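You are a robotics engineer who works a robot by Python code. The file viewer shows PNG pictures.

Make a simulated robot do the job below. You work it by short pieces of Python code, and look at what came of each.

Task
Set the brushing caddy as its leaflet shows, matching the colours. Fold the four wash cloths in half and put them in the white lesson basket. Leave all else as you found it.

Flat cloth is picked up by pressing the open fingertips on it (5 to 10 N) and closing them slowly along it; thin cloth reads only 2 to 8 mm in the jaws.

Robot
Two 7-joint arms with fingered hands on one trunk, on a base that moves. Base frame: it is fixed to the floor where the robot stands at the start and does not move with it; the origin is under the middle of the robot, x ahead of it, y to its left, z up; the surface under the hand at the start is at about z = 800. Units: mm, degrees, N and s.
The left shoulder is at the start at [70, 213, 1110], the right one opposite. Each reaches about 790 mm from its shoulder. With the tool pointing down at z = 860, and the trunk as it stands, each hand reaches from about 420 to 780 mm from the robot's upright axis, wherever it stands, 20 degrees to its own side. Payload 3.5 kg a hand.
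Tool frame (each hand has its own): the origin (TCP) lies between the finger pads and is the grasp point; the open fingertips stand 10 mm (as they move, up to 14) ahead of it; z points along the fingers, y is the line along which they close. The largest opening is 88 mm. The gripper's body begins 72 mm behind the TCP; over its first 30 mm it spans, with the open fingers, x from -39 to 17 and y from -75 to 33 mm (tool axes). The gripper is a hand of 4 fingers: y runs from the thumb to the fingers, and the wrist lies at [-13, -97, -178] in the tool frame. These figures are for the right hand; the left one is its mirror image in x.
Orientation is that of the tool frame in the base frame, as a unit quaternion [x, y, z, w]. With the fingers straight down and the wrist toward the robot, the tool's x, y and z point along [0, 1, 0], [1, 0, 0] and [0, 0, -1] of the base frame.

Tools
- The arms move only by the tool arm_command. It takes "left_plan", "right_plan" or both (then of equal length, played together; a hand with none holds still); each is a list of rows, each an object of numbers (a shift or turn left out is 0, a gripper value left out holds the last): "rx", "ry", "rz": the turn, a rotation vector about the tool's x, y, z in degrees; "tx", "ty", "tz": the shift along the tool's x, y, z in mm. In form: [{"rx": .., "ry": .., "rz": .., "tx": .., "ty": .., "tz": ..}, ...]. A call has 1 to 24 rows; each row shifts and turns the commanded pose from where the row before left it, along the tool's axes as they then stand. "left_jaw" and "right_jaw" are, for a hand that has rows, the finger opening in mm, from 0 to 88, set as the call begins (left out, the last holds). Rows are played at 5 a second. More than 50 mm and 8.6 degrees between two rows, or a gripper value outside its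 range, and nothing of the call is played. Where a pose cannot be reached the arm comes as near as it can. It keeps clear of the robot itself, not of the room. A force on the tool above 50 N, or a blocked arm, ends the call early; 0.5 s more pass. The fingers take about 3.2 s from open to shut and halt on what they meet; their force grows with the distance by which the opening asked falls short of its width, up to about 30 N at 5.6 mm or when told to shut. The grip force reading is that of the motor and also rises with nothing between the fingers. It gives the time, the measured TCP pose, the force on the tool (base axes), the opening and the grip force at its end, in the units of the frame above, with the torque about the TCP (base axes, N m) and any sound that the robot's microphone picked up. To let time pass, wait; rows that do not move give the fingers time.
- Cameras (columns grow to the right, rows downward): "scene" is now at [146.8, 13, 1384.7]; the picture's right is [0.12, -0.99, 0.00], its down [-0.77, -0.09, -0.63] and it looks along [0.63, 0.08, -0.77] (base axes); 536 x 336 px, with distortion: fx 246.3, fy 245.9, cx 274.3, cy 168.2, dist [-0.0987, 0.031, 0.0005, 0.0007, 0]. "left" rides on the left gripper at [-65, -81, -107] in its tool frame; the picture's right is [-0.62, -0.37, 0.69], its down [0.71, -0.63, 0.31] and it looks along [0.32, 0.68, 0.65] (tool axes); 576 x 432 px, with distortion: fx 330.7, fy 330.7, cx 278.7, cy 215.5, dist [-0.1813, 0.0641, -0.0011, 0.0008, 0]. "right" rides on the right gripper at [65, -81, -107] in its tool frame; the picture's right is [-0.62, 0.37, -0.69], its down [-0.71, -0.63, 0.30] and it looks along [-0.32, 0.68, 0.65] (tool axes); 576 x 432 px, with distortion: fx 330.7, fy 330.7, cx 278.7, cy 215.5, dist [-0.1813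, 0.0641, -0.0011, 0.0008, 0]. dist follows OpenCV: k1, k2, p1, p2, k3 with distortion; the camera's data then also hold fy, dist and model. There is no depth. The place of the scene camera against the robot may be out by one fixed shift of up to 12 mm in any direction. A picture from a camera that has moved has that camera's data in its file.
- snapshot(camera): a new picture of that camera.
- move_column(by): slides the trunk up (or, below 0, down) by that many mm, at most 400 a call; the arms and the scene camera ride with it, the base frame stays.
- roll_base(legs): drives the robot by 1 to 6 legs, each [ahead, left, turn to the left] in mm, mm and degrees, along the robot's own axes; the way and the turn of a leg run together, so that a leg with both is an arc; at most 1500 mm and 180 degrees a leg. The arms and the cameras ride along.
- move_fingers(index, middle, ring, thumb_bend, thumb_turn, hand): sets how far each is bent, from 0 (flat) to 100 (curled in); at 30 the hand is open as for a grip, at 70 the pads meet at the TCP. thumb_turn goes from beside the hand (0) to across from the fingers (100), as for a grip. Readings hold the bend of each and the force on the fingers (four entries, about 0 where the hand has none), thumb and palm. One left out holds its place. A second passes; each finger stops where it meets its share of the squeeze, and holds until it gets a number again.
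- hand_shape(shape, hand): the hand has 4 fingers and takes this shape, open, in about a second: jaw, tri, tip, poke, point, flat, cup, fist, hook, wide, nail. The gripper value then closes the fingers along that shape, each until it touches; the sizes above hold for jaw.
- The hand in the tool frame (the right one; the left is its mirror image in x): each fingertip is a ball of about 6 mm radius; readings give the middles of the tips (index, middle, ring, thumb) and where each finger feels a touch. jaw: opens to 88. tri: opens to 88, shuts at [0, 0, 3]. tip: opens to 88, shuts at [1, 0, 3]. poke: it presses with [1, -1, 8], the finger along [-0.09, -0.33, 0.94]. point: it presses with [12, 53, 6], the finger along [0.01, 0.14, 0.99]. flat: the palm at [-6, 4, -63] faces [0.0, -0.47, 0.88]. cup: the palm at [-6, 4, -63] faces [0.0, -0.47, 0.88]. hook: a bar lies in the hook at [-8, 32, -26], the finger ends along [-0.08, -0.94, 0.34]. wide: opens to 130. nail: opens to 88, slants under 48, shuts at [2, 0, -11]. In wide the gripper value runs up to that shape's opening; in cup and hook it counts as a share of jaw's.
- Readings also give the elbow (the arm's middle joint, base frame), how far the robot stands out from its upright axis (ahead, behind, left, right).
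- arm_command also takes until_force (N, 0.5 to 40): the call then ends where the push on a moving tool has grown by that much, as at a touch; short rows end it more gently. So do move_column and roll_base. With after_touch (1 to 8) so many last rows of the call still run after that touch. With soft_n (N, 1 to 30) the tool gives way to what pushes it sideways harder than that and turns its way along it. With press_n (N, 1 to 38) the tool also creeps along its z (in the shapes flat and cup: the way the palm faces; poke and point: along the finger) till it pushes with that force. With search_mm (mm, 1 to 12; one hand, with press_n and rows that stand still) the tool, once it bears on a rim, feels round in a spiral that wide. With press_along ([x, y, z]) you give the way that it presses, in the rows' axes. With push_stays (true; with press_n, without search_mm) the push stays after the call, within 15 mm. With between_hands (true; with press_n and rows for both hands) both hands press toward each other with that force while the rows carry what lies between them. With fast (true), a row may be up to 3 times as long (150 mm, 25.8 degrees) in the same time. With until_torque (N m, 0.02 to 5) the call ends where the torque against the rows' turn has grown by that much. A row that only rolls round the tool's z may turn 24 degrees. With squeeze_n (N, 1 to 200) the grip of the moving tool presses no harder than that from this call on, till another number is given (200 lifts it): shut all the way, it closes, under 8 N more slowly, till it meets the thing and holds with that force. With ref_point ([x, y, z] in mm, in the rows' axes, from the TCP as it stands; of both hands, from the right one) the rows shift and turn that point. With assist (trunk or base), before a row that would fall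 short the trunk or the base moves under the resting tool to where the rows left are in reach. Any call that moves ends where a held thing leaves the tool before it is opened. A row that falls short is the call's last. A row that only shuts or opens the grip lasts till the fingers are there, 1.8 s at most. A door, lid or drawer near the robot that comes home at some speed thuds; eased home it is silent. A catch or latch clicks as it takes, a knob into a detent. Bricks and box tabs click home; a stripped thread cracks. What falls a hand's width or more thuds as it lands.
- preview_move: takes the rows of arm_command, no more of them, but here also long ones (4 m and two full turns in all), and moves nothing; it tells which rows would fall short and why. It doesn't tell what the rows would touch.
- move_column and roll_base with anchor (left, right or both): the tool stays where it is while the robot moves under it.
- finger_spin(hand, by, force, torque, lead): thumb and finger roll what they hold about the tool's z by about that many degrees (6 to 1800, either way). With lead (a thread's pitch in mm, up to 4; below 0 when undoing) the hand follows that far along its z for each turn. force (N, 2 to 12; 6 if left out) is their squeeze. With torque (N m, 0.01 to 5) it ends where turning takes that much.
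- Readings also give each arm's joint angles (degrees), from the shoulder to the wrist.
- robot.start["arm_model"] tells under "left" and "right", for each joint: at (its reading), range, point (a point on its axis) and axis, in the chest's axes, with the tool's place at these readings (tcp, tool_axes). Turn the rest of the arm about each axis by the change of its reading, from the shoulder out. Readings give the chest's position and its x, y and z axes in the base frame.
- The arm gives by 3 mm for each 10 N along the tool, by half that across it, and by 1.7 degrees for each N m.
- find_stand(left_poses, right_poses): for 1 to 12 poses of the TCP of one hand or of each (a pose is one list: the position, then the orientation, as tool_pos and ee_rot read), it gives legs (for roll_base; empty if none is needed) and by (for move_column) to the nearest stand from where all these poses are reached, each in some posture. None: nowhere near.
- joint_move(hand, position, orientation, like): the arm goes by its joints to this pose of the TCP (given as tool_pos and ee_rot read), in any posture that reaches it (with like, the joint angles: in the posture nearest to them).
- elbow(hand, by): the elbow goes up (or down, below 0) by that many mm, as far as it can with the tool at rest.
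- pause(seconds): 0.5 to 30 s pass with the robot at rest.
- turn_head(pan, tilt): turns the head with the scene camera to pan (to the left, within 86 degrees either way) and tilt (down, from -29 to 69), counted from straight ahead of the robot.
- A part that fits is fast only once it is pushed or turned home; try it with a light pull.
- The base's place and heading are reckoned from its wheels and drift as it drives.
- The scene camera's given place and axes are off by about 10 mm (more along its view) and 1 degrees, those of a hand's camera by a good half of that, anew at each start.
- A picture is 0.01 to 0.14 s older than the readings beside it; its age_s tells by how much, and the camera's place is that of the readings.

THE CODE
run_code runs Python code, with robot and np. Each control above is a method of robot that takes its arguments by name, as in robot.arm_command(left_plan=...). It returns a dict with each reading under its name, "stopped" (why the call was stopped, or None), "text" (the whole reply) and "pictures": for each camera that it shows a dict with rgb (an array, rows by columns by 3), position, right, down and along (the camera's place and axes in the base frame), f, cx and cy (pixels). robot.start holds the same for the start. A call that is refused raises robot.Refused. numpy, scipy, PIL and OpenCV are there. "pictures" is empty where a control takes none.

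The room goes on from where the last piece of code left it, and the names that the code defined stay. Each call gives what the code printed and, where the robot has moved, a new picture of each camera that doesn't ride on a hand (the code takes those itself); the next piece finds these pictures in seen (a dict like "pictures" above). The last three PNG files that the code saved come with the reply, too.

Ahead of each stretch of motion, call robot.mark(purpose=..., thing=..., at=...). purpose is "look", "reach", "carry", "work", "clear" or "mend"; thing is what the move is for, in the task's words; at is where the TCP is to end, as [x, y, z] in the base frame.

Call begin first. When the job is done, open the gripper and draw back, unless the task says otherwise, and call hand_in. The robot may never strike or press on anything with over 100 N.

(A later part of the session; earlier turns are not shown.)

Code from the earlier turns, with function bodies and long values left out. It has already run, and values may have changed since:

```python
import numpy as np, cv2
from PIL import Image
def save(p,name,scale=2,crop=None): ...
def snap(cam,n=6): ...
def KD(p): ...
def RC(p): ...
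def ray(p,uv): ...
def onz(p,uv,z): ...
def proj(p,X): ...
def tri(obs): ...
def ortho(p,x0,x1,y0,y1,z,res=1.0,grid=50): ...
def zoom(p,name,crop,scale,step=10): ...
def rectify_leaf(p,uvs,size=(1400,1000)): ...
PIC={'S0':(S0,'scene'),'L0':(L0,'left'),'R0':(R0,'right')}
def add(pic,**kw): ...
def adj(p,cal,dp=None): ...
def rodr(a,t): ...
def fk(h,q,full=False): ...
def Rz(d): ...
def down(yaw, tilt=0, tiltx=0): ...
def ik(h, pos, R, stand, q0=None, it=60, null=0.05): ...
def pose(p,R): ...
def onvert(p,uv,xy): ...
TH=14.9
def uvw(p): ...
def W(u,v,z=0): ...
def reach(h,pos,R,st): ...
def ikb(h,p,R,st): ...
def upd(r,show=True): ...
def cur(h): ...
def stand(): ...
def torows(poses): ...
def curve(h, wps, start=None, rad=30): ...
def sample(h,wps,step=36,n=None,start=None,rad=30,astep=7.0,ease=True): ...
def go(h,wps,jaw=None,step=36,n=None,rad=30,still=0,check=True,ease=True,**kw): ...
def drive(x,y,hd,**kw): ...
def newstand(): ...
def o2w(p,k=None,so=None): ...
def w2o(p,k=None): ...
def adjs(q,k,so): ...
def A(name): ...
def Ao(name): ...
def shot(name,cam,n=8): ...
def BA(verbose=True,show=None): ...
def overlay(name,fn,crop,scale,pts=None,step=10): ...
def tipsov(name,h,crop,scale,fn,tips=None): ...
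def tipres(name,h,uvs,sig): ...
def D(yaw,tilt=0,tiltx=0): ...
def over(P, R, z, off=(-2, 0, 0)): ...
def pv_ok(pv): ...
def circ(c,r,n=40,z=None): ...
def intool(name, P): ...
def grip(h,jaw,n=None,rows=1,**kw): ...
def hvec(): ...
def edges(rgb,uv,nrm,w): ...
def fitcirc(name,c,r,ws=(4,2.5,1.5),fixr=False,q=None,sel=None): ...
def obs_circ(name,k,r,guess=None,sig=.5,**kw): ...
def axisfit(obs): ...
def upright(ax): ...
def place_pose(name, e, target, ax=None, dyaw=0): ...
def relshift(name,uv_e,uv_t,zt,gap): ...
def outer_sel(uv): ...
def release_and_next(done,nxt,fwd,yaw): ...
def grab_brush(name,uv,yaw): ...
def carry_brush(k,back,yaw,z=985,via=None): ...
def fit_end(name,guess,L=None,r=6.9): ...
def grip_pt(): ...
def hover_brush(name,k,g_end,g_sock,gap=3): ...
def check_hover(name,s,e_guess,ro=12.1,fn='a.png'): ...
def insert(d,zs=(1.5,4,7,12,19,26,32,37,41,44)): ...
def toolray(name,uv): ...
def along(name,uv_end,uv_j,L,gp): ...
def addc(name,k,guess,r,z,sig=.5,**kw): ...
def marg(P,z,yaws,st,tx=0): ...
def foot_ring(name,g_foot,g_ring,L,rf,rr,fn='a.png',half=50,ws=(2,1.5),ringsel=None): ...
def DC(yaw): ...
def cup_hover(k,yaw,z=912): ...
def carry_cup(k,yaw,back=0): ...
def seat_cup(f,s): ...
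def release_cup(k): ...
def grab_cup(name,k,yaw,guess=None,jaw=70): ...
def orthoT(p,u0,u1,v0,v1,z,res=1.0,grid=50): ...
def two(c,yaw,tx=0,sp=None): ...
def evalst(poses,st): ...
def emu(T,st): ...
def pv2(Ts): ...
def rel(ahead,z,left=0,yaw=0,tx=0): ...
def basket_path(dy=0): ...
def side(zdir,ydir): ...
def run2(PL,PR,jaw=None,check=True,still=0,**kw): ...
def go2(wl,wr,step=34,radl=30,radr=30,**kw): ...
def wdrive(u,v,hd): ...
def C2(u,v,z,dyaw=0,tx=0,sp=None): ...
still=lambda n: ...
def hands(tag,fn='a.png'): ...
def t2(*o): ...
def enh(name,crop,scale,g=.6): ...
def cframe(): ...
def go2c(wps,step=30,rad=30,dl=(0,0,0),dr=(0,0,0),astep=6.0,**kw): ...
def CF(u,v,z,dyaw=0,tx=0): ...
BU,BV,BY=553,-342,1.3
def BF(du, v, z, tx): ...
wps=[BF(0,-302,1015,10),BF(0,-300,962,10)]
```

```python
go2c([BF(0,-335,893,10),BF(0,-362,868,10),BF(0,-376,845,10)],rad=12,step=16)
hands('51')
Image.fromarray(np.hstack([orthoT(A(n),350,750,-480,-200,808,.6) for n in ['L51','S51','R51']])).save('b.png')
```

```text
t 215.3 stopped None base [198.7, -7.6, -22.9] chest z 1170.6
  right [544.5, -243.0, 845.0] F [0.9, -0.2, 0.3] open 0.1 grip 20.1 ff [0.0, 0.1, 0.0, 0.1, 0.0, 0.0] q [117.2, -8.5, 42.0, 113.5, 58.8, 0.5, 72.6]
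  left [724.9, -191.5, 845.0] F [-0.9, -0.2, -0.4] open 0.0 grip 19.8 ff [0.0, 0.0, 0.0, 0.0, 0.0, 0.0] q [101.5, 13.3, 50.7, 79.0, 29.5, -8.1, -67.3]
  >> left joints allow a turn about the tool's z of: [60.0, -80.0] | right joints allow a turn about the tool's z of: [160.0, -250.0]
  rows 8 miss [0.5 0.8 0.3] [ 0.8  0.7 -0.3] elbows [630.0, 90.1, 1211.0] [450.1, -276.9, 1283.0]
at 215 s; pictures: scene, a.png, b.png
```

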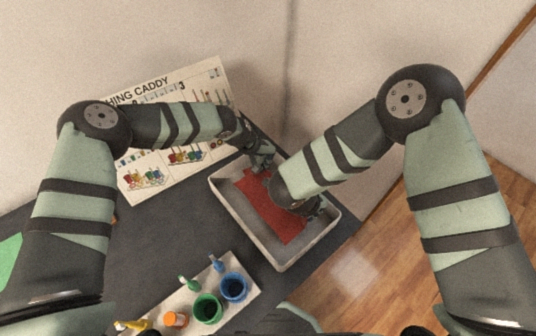

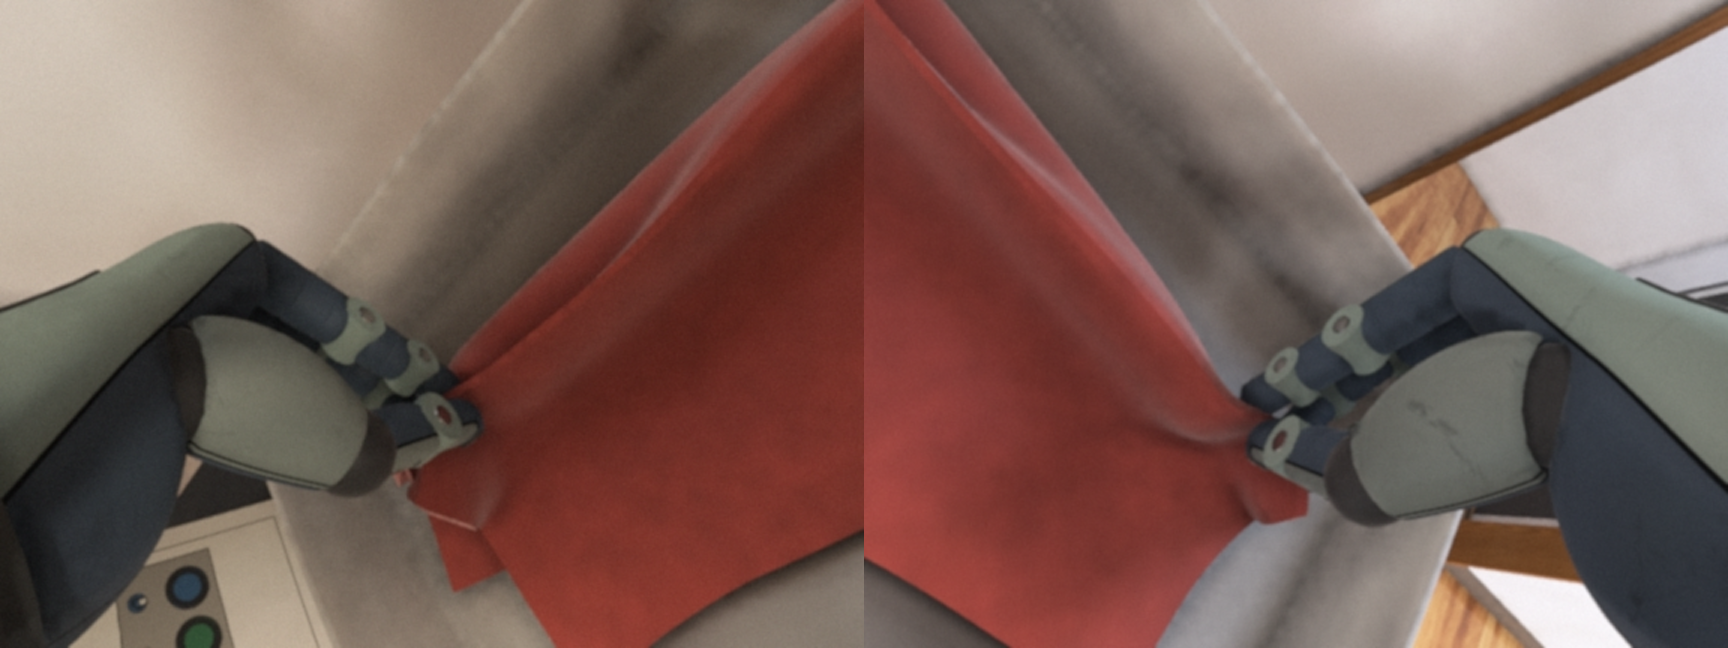

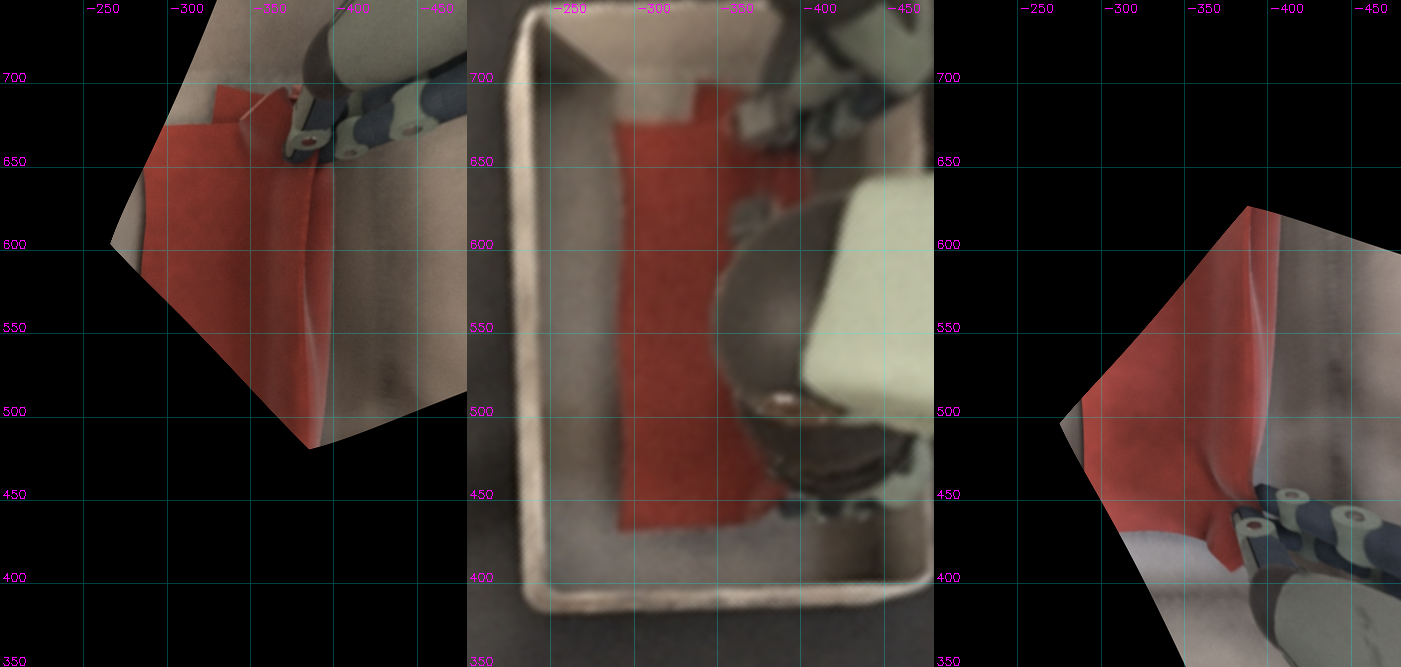

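```python
go2c([BF(18,-421,828,-18)],check='only')
go2c([BF(4,-390,834,2),BF(13,-408,829,-10)],rad=12,step=12,astep=4)
hands('52')
Image.fromarray(np.hstack([orthoT(A(n),350,750,-480,-200,808,.6) for n in ['L52','S52','R52']])).save('b.png')
```

```text
7 every row is in reach
left fingertips at the last pose, as now bent (base frame): [[750.0, -235.0, 826.0], [763.0, -229.0, 826.0], [776.0, -223.0, 828.0], [746.0, -223.0, 823.0]]
right fingertips at the last pose, as now bent (base frame): [[581.0, -285.0, 826.0], [567.0, -290.0, 828.0], [550.0, -288.0, 827.0], [570.0, -277.0, 825.0]]
t 217.8 stopped None base [198.7, -7.6, -22.9] chest z 1170.3
  right [564.2, -271.0, 828.8] F [1.5, 0.1, 0.2] open 0.1 grip 20.0 ff [0.0, 0.0, 0.0, 0.0, 0.1, 0.1] q [107.6, -22.3, 37.2, 102.8, 75.3, 3.6, 79.8]
  left [745.4, -219.4, 828.8] F [-1.7, -0.1, -0.2] open 0.0 grip 19.7 ff [0.1, 0.1, 0.1, 0.0, 0.0, 0.0] q [92.6, 21.2, 51.7, 80.5, 7.0, 2.2, -77.3]
  >> left joints allow a turn about the tool's z of: [70.0, -100.0] | right joints allow a turn about the tool's z of: [150.0, -230.0]
  rows 7 miss [-0.5  0.1 -0.6] [-1.1 -0.5  0.2] elbows [639.9, 130.1, 1164.8] [470.1, -213.9, 1229.0]
at 218 s; pictures: scene, a.png, b.png
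```

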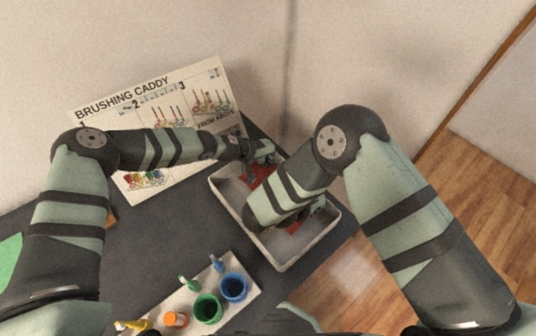

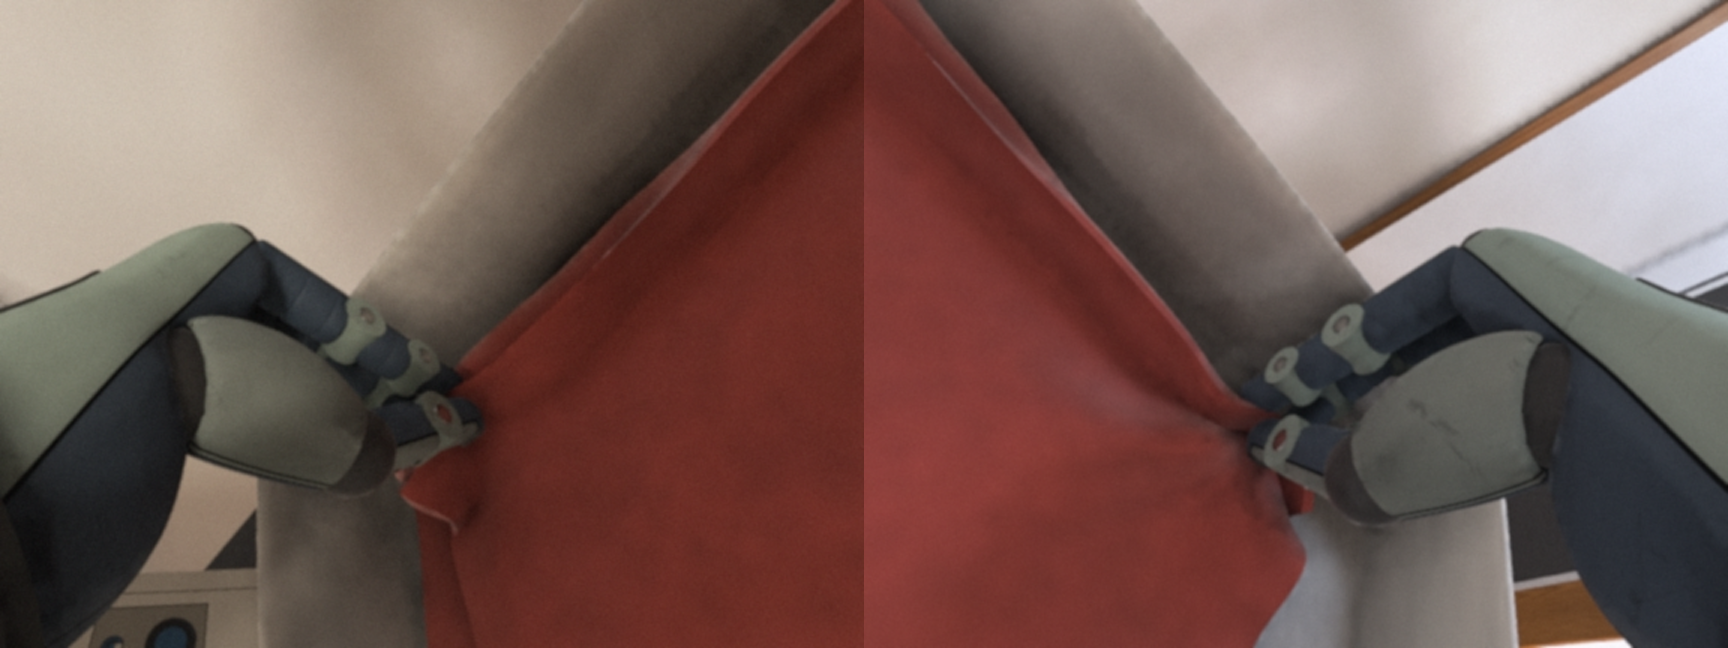

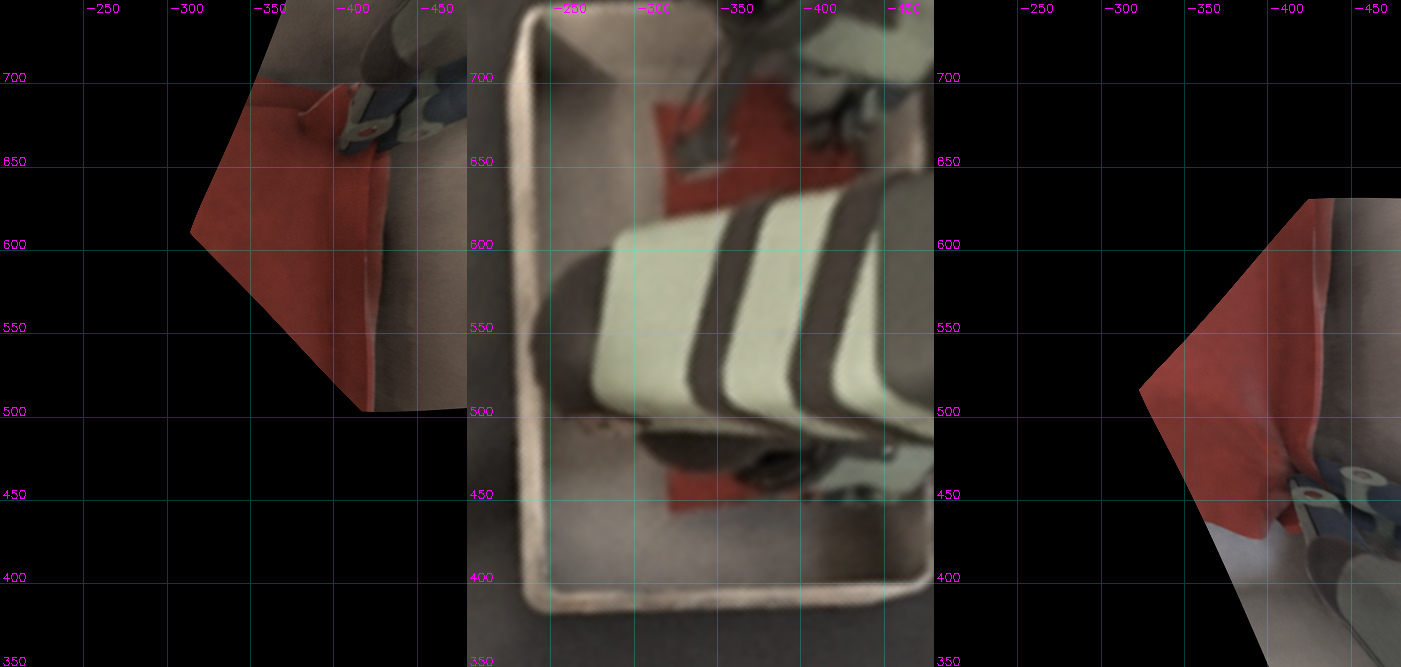

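```python
shot('S52','scene',20)
Image.fromarray(enh('S52',(215,140,335,260),10)).save('a.png')
Image.fromarray(enh('L52',(200,180,420,432),5)).save('b.png')
Image.fromarray(enh('R52',(160,180,380,432),5)).save('c.png')
for uv in [(284,431),(316,431)]:print(uvw(onz(A('L52'),uv,807)).round())
```

```text
[ 706. -354.  807.]
[ 688. -347.  807.]
at 218 s; pictures: a.png, b.png, c.png
```

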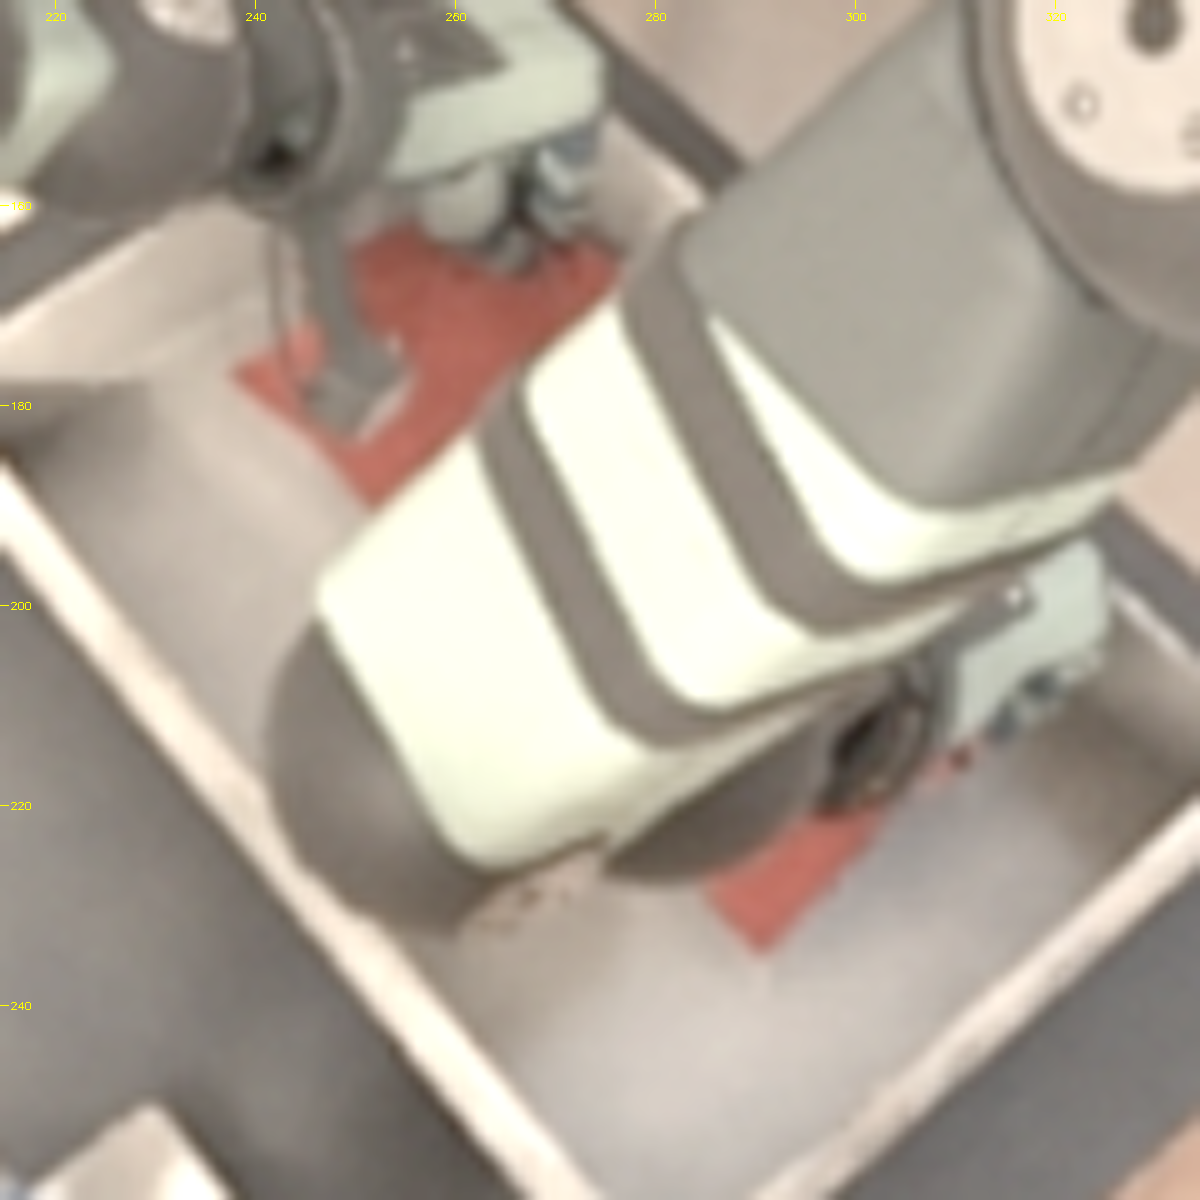

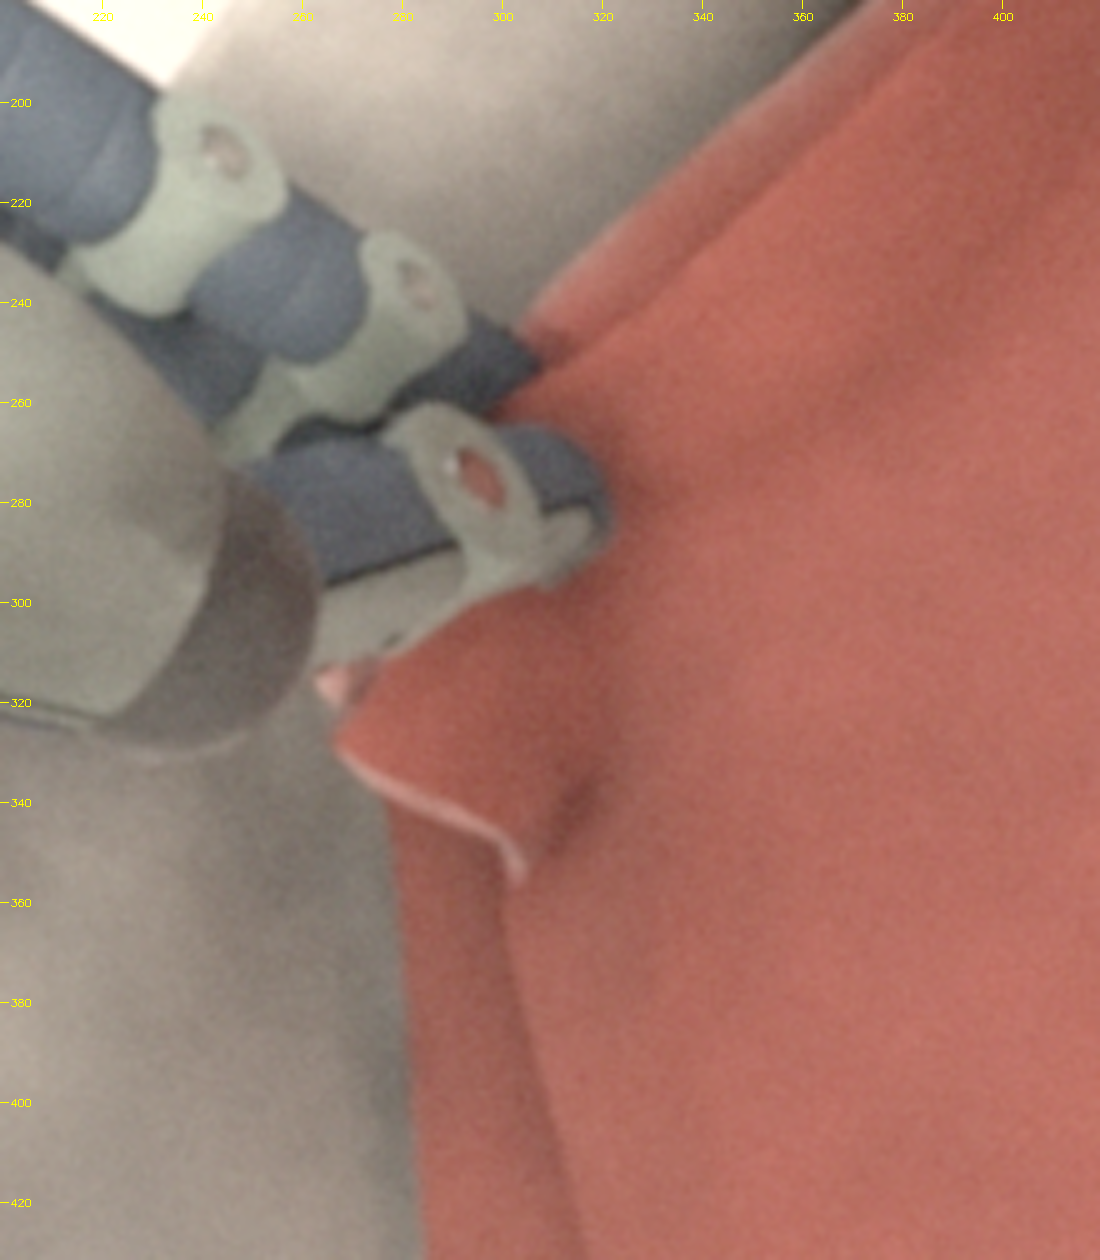

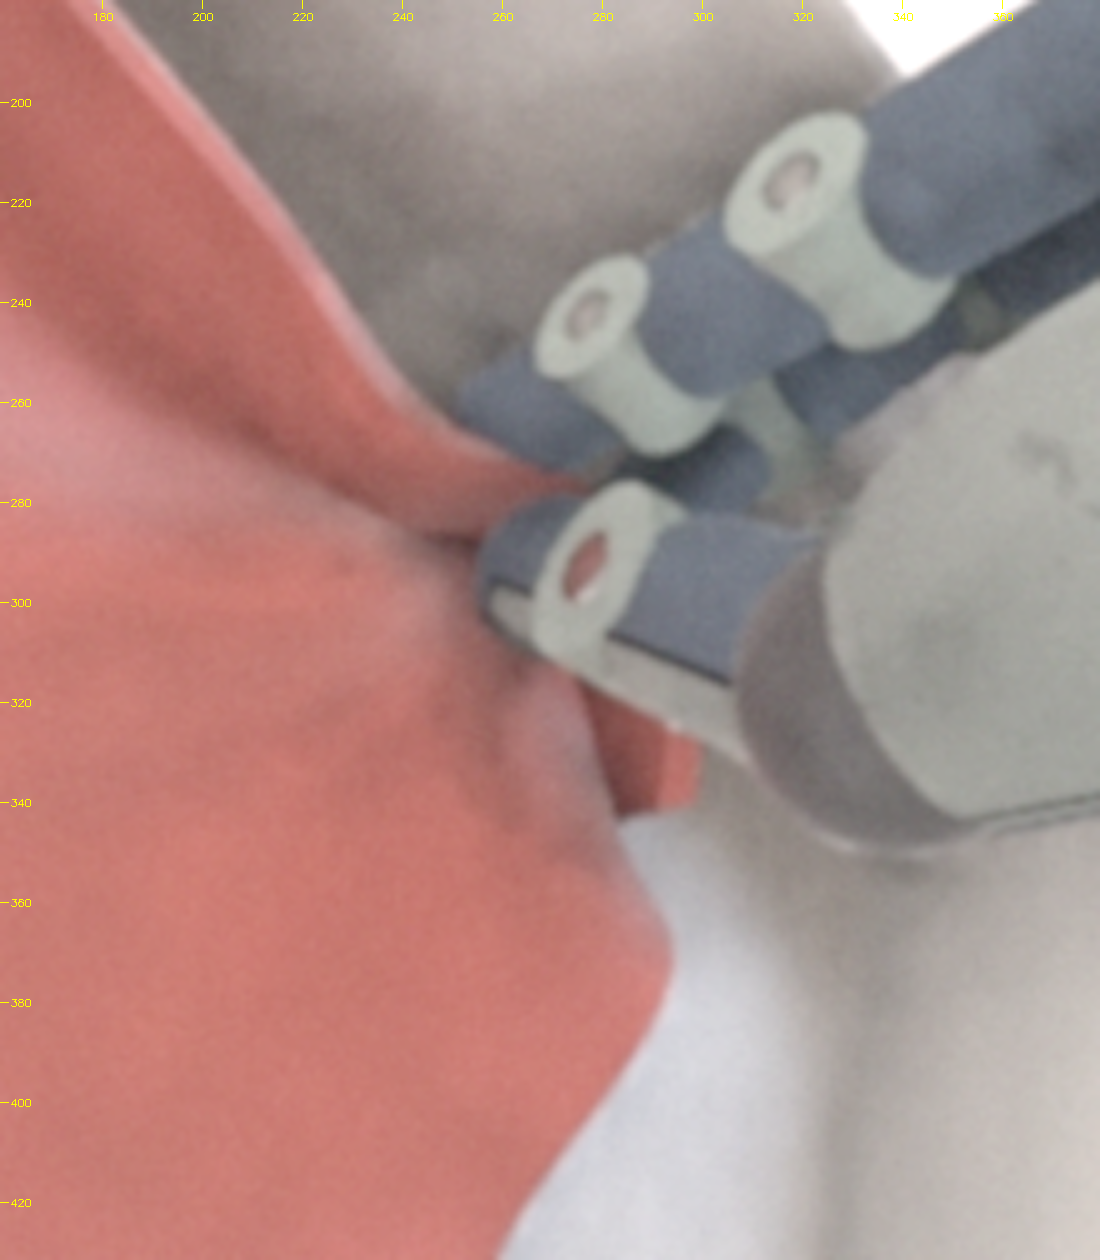

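```python
robot.mark(purpose='mend',thing='red wash cloth',at=list(w2o(W(470,-348,815))))
c,R=cframe()
r=upd(robot.arm_command(left_plan=still(1),right_plan=still(1),left_jaw=18,right_jaw=18),False)
go2c([BF(13,-400,858,-8),BF(12,-350,858,0)],rad=14,step=18,astep=4,jaw=36)
hands('53')
Image.fromarray(np.hstack([orthoT(A(n),350,750,-480,-200,808,.6) for n in ['L53','S53','R53']])).save('b.png')
```

```text
t 221.3 stopped None base [198.7, -7.6, -22.9] chest z 1170.4
  right [548.1, -215.6, 857.9] F [0.3, -0.6, 0.3] open 35.1 grip 0.0 ff [0.0, 0.0, 0.0, 0.0, 0.0, 0.0] q [114.6, -18.9, 48.4, 109.5, 73.4, -2.2, 80.5]
  left [728.4, -163.2, 857.9] F [0.0, -0.2, -0.2] open 34.6 grip 0.1 ff [0.0, 0.0, 0.0, 0.0, 0.1, 0.0] q [103.5, 25.6, 48.9, 91.8, 18.8, 0.0, -71.9]
  >> left joints allow a turn about the tool's z of: [90.0, -110.0] | right joints allow a turn about the tool's z of: [150.0, -240.0]
  rows 6 miss [-0.4  0.3  0.2] [ 0.4  0.3 -0.4] elbows [637.8, 154.0, 1216.0] [460.2, -222.8, 1266.0]
at 221 s; pictures: scene, a.png, b.png
```

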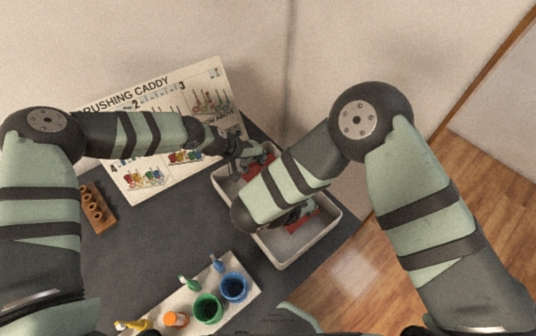

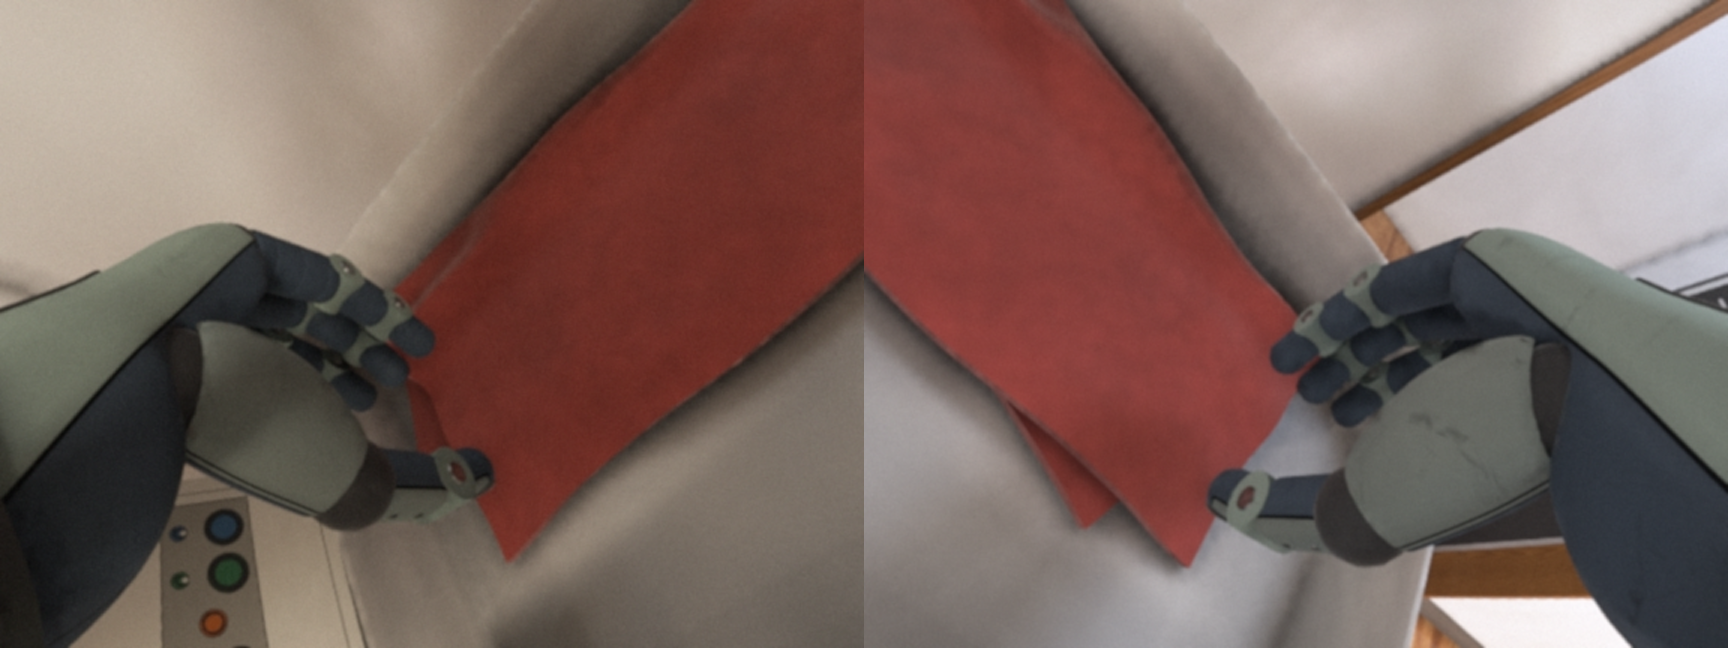

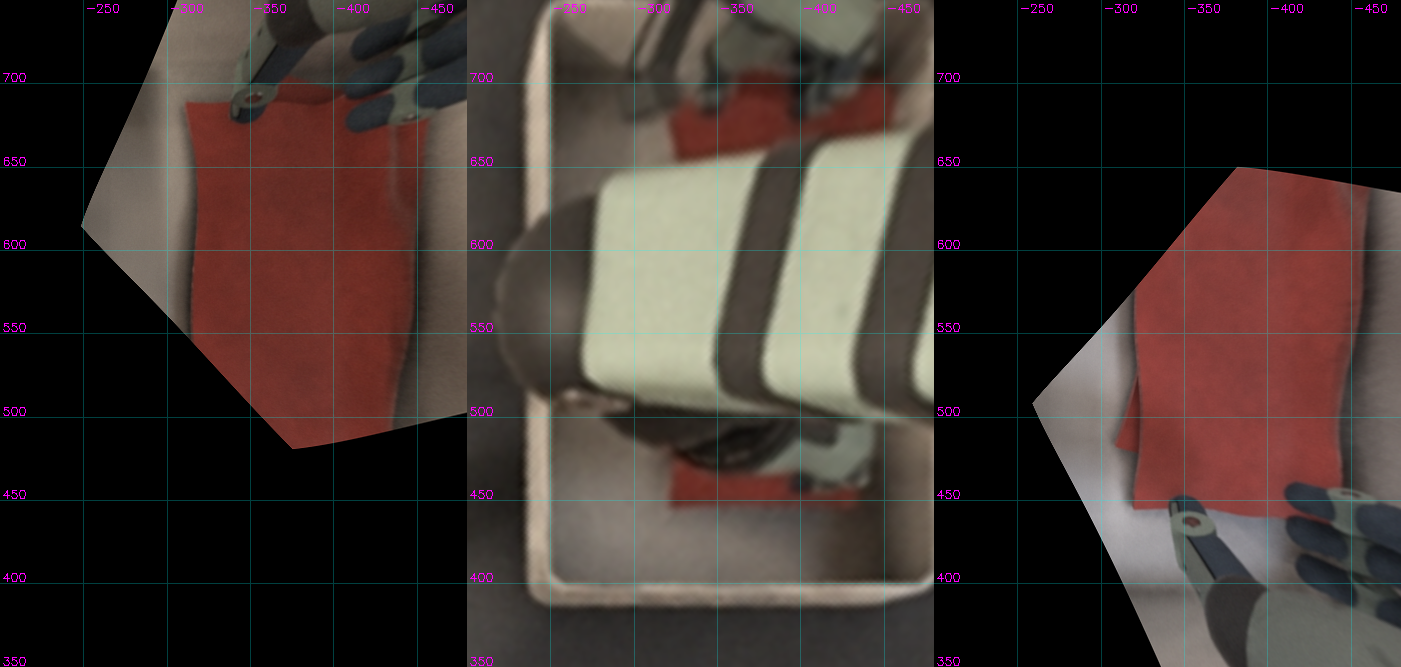

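```python
Image.fromarray(np.hstack([orthoT(A(n),350,750,-480,-200,855,.6) for n in ['S48','S52','S53']])).save('c.png')
Rb=D(TH-90+BY)
tl=w2o(W(663,-347,824));tr=w2o(W(461,-352,824))
go2([(tl,Rb)],[(tr,Rb)],step=18)
r=upd(robot.arm_command(left_plan=still(4),right_plan=still(4),press_n=6))
def pinch(travel,n=7,press=6,sq=20):
    rows=[{'ty':travel/n}]*n+still(1)
    r=upd(robot.arm_command(left_plan=rows,right_plan=rows,press_n=press,left_jaw=0,right_jaw=0,squeeze_n=sq))
    print(r['left_fingertips'],r['right_fingertips']);return r
r=pinch(13)
hands('54')
```

```text
t 222.5 stopped None base [198.7, -7.6, -22.9] chest z 1170.6
  right [537.6, -219.0, 823.6] F [0.3, -0.6, 0.5] open 35.2 grip 0.1 ff [0.0, 0.1, 0.0, 0.0, 0.0, 0.1] q [109.3, -20.5, 44.2, 108.2, 71.8, 1.4, 82.4]
  left [731.8, -162.6, 824.0] F [-0.3, -0.3, -0.2] open 34.6 grip 0.0 ff [0.2, 0.0, 0.0, 0.0, 0.0, 0.0] q [98.0, 24.8, 48.9, 87.8, 16.4, 0.7, -74.9]
  >> left joints allow a turn about the tool's z of: [80.0, -110.0] | right joints allow a turn about the tool's z of: [150.0, -60.0]
  rows 4 miss [-0.1 -1.2  0. ] [-0.7  0.1 -0.4] elbows [641.0, 149.0, 1191.0] [468.0, -220.1, 1239.8]
t 223.7 stopped None base [198.7, -7.6, -22.9] chest z 1170.7
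  right [537.6, -219.6, 819.2] F [0.6, -0.1, 3.2] open 35.5 grip 0.1 ff [0.1, 0.0, 0.0, 0.0, 0.0, 0.1] q [108.5, -20.8, 43.5, 107.5, 71.6, 1.9, 82.4]
  left [732.0, -163.4, 815.8] F [0.4, -0.5, 3.9] open 35.0 grip 0.0 ff [0.0, 0.1, 0.0, 0.0, 0.1, 0.1] q [96.7, 24.3, 48.5, 86.6, 15.2, 1.0, -75.5]
  >> left joints allow a turn about the tool's z of: [80.0, -110.0] | right joints allow a turn about the tool's z of: [150.0, -60.0]
t 225.8 stopped None base [198.6, -7.6, -22.9] chest z 1170.5
  right [541.6, -233.0, 819.0] F [0.2, -0.3, 9.8] open 0.0 grip 20.6 ff [0.0, 0.1, 0.0, 0.1, 0.0, 0.0] q [108.7, -19.1, 42.1, 107.5, 70.5, 2.9, 80.7]
  left [736.0, -176.3, 815.6] F [-0.7, -0.1, 5.9] open 0.0 grip 19.8 ff [0.1, 0.0, 0.1, 0.0, 0.0, 0.1] q [96.0, 21.8, 49.0, 83.3, 15.7, -0.4, -74.6]
  >> left joints allow a turn about the tool's z of: [70.0, -110.0] | right joints allow a turn about the tool's z of: [160.0, -60.0]
[[-7.2, 1.6, 4.7], [10.0, 0.9, 3.0], [23.2, -1.4, 1.7], [2.8, -12.6, 3.3]] [[6.3, 4.3, 3.6], [-9.6, 1.7, 5.0], [-23.8, -1.2, 0.0], [0.0, -9.7, 3.8]]
at 226 s; pictures: scene, c.png, a.png
```

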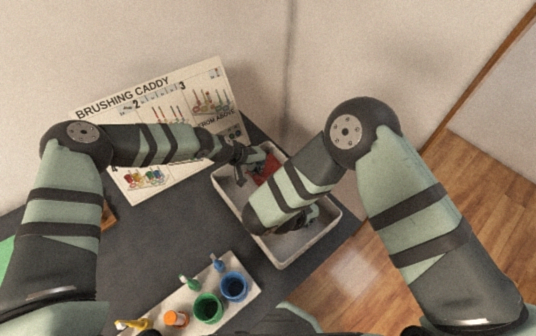

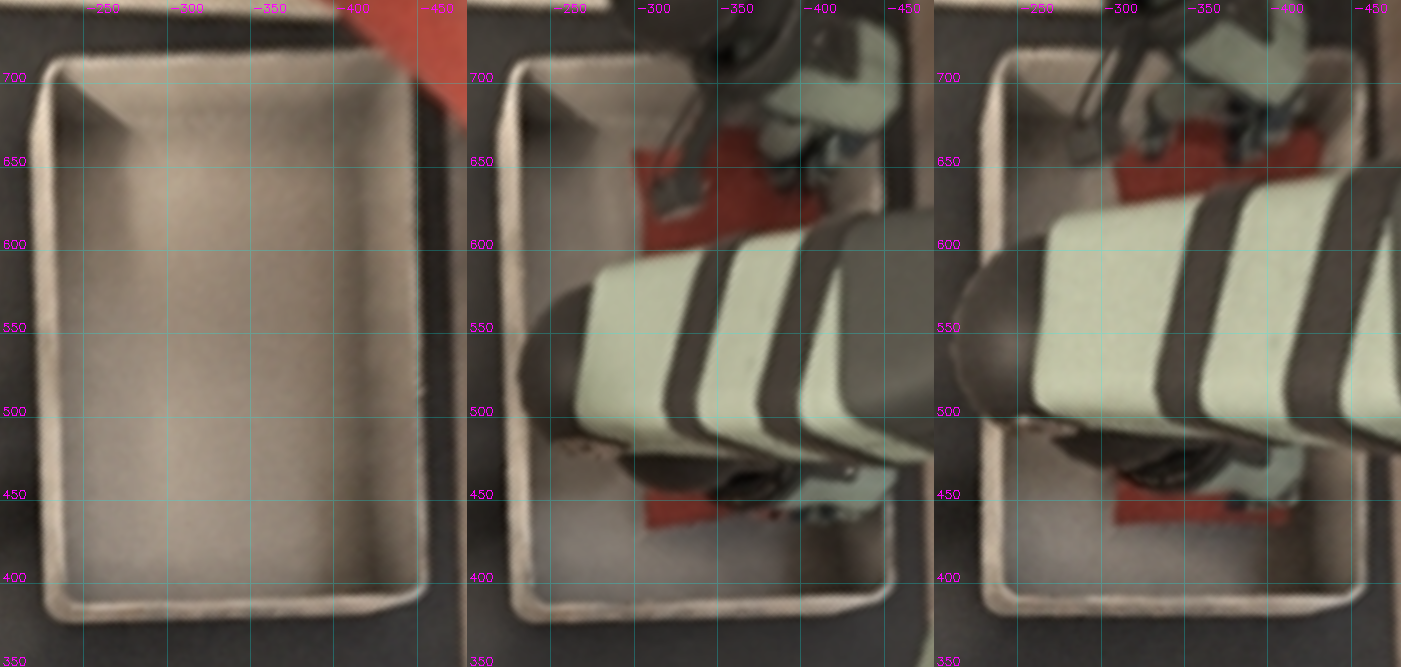

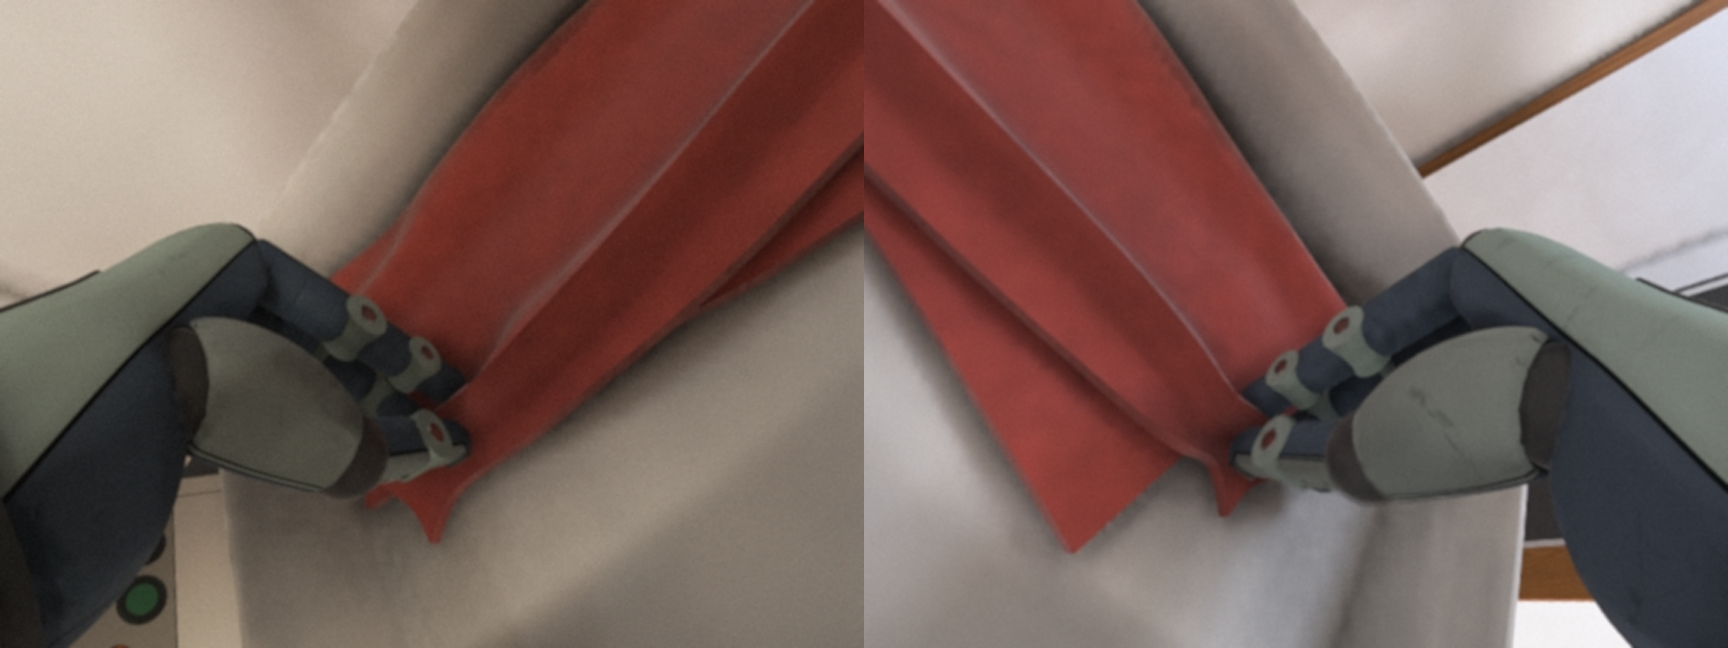

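```python
BU,BV,BY=555,-346,0.0
def BF(du,v,z,tx): return CF(BU+du,BV+(v+346),z,-90+BY,tx)
wps=[BF(6,-362,850,0),BF(4,-365,930,8),BF(0,-325,1075,14)]
go2c(wps,rad=30,step=28)
hands('55');zoom(PIC['S55'][0],'b.png',(180,90,370,290),5)
```

```text
t 228.7 stopped None base [198.7, -7.6, -22.9] chest z 1170.6
  right [524.1, -195.0, 1075.0] F [0.7, -0.2, -0.4] open 0.0 grip 20.0 ff [0.1, 0.0, 0.0, 0.0, 0.1, 0.0] q [149.3, 3.2, 65.4, 117.1, 69.9, -36.3, 63.7]
  left [719.5, -142.3, 1071.2] F [-0.8, -0.3, -0.5] open 0.0 grip 19.9 ff [0.0, 0.0, 0.0, 0.0, 0.1, 0.0] q [132.1, 19.2, 53.3, 86.7, 44.9, -33.0, -64.5]
  >> left joints allow a turn about the tool's z of: [90.0, -80.0] | right joints allow a turn about the tool's z of: [50.0, -280.0]
  rows 11 miss [-0.1 -0.4 -2.2] [-0.1  0.  -1.6] elbows [580.9, 143.0, 1350.1] [332.1, -285.0, 1419.1]
at 229 s; pictures: scene, a.png, b.png
```

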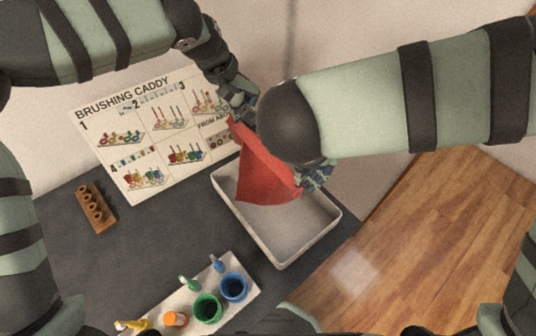

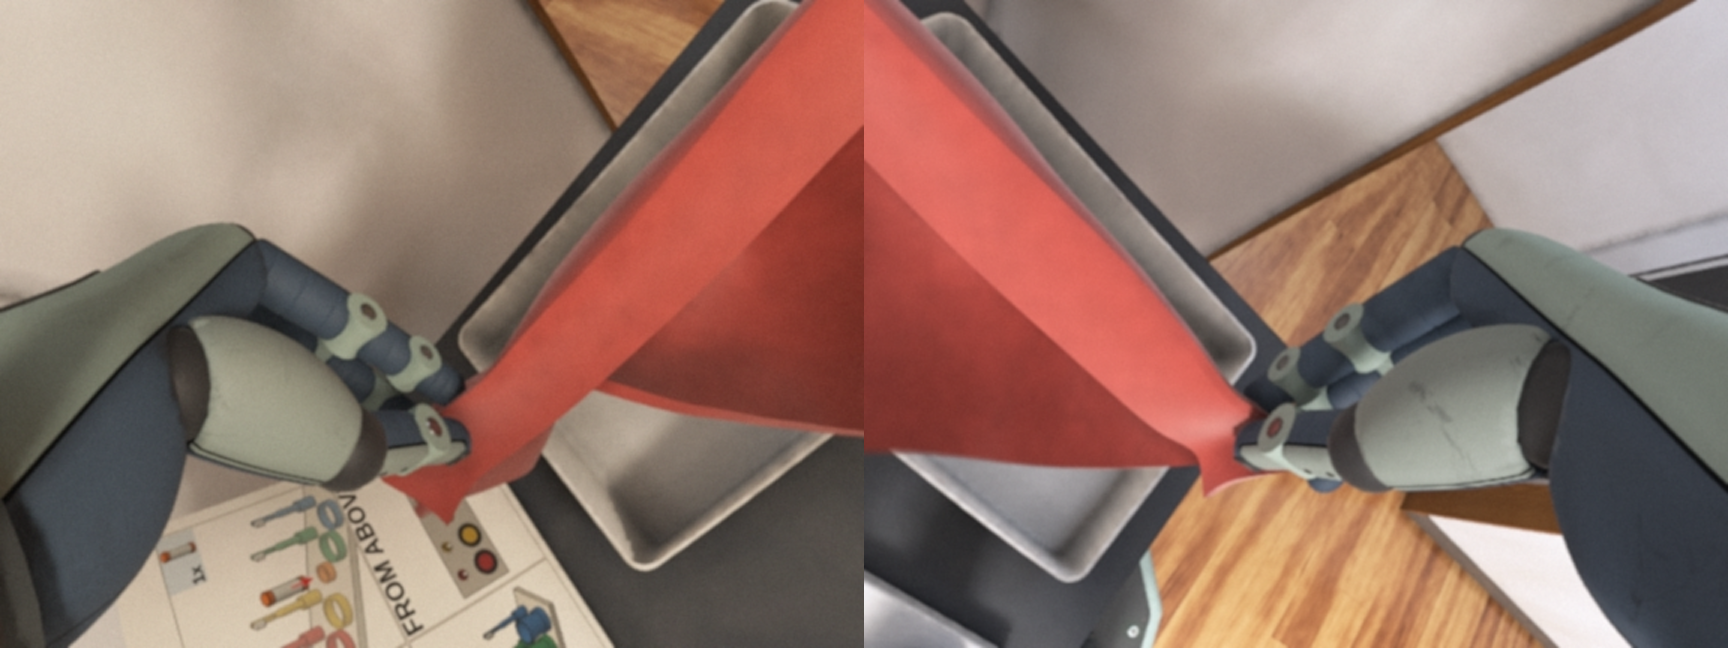

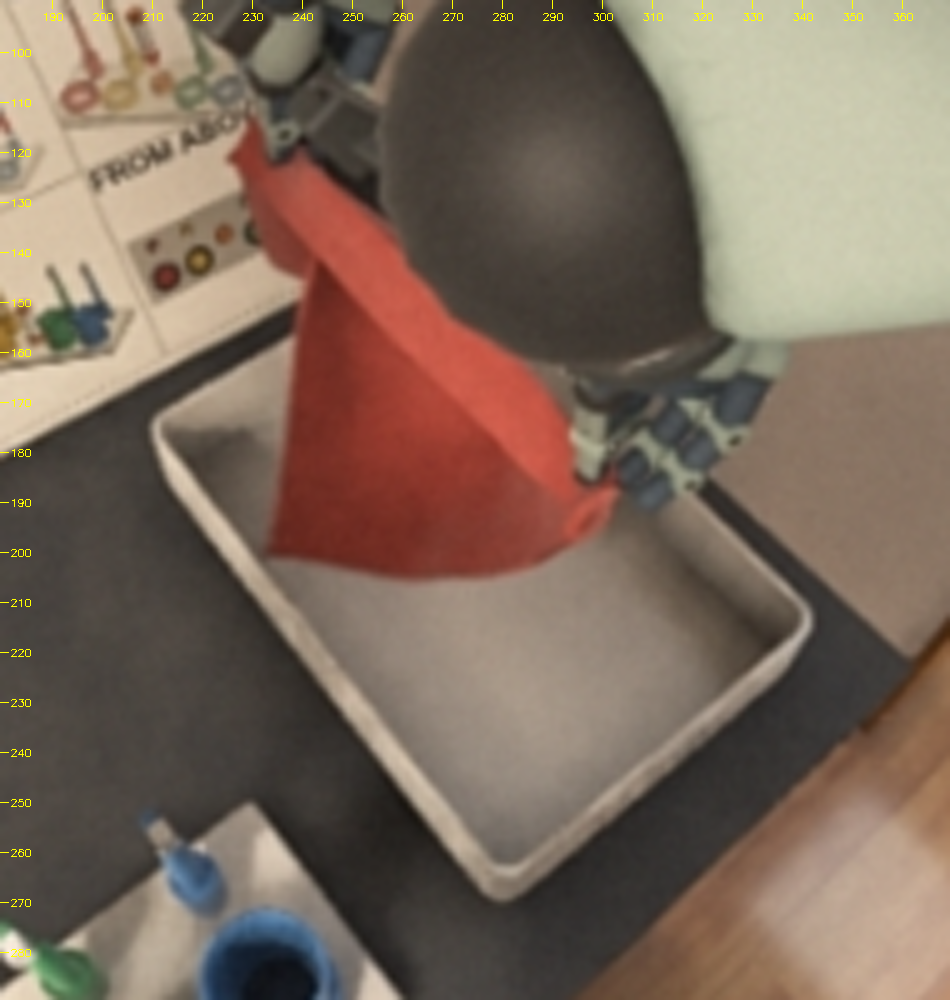

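```python
import inspect
hands('56')
```

```text
at 231 s; pictures: a.png
```

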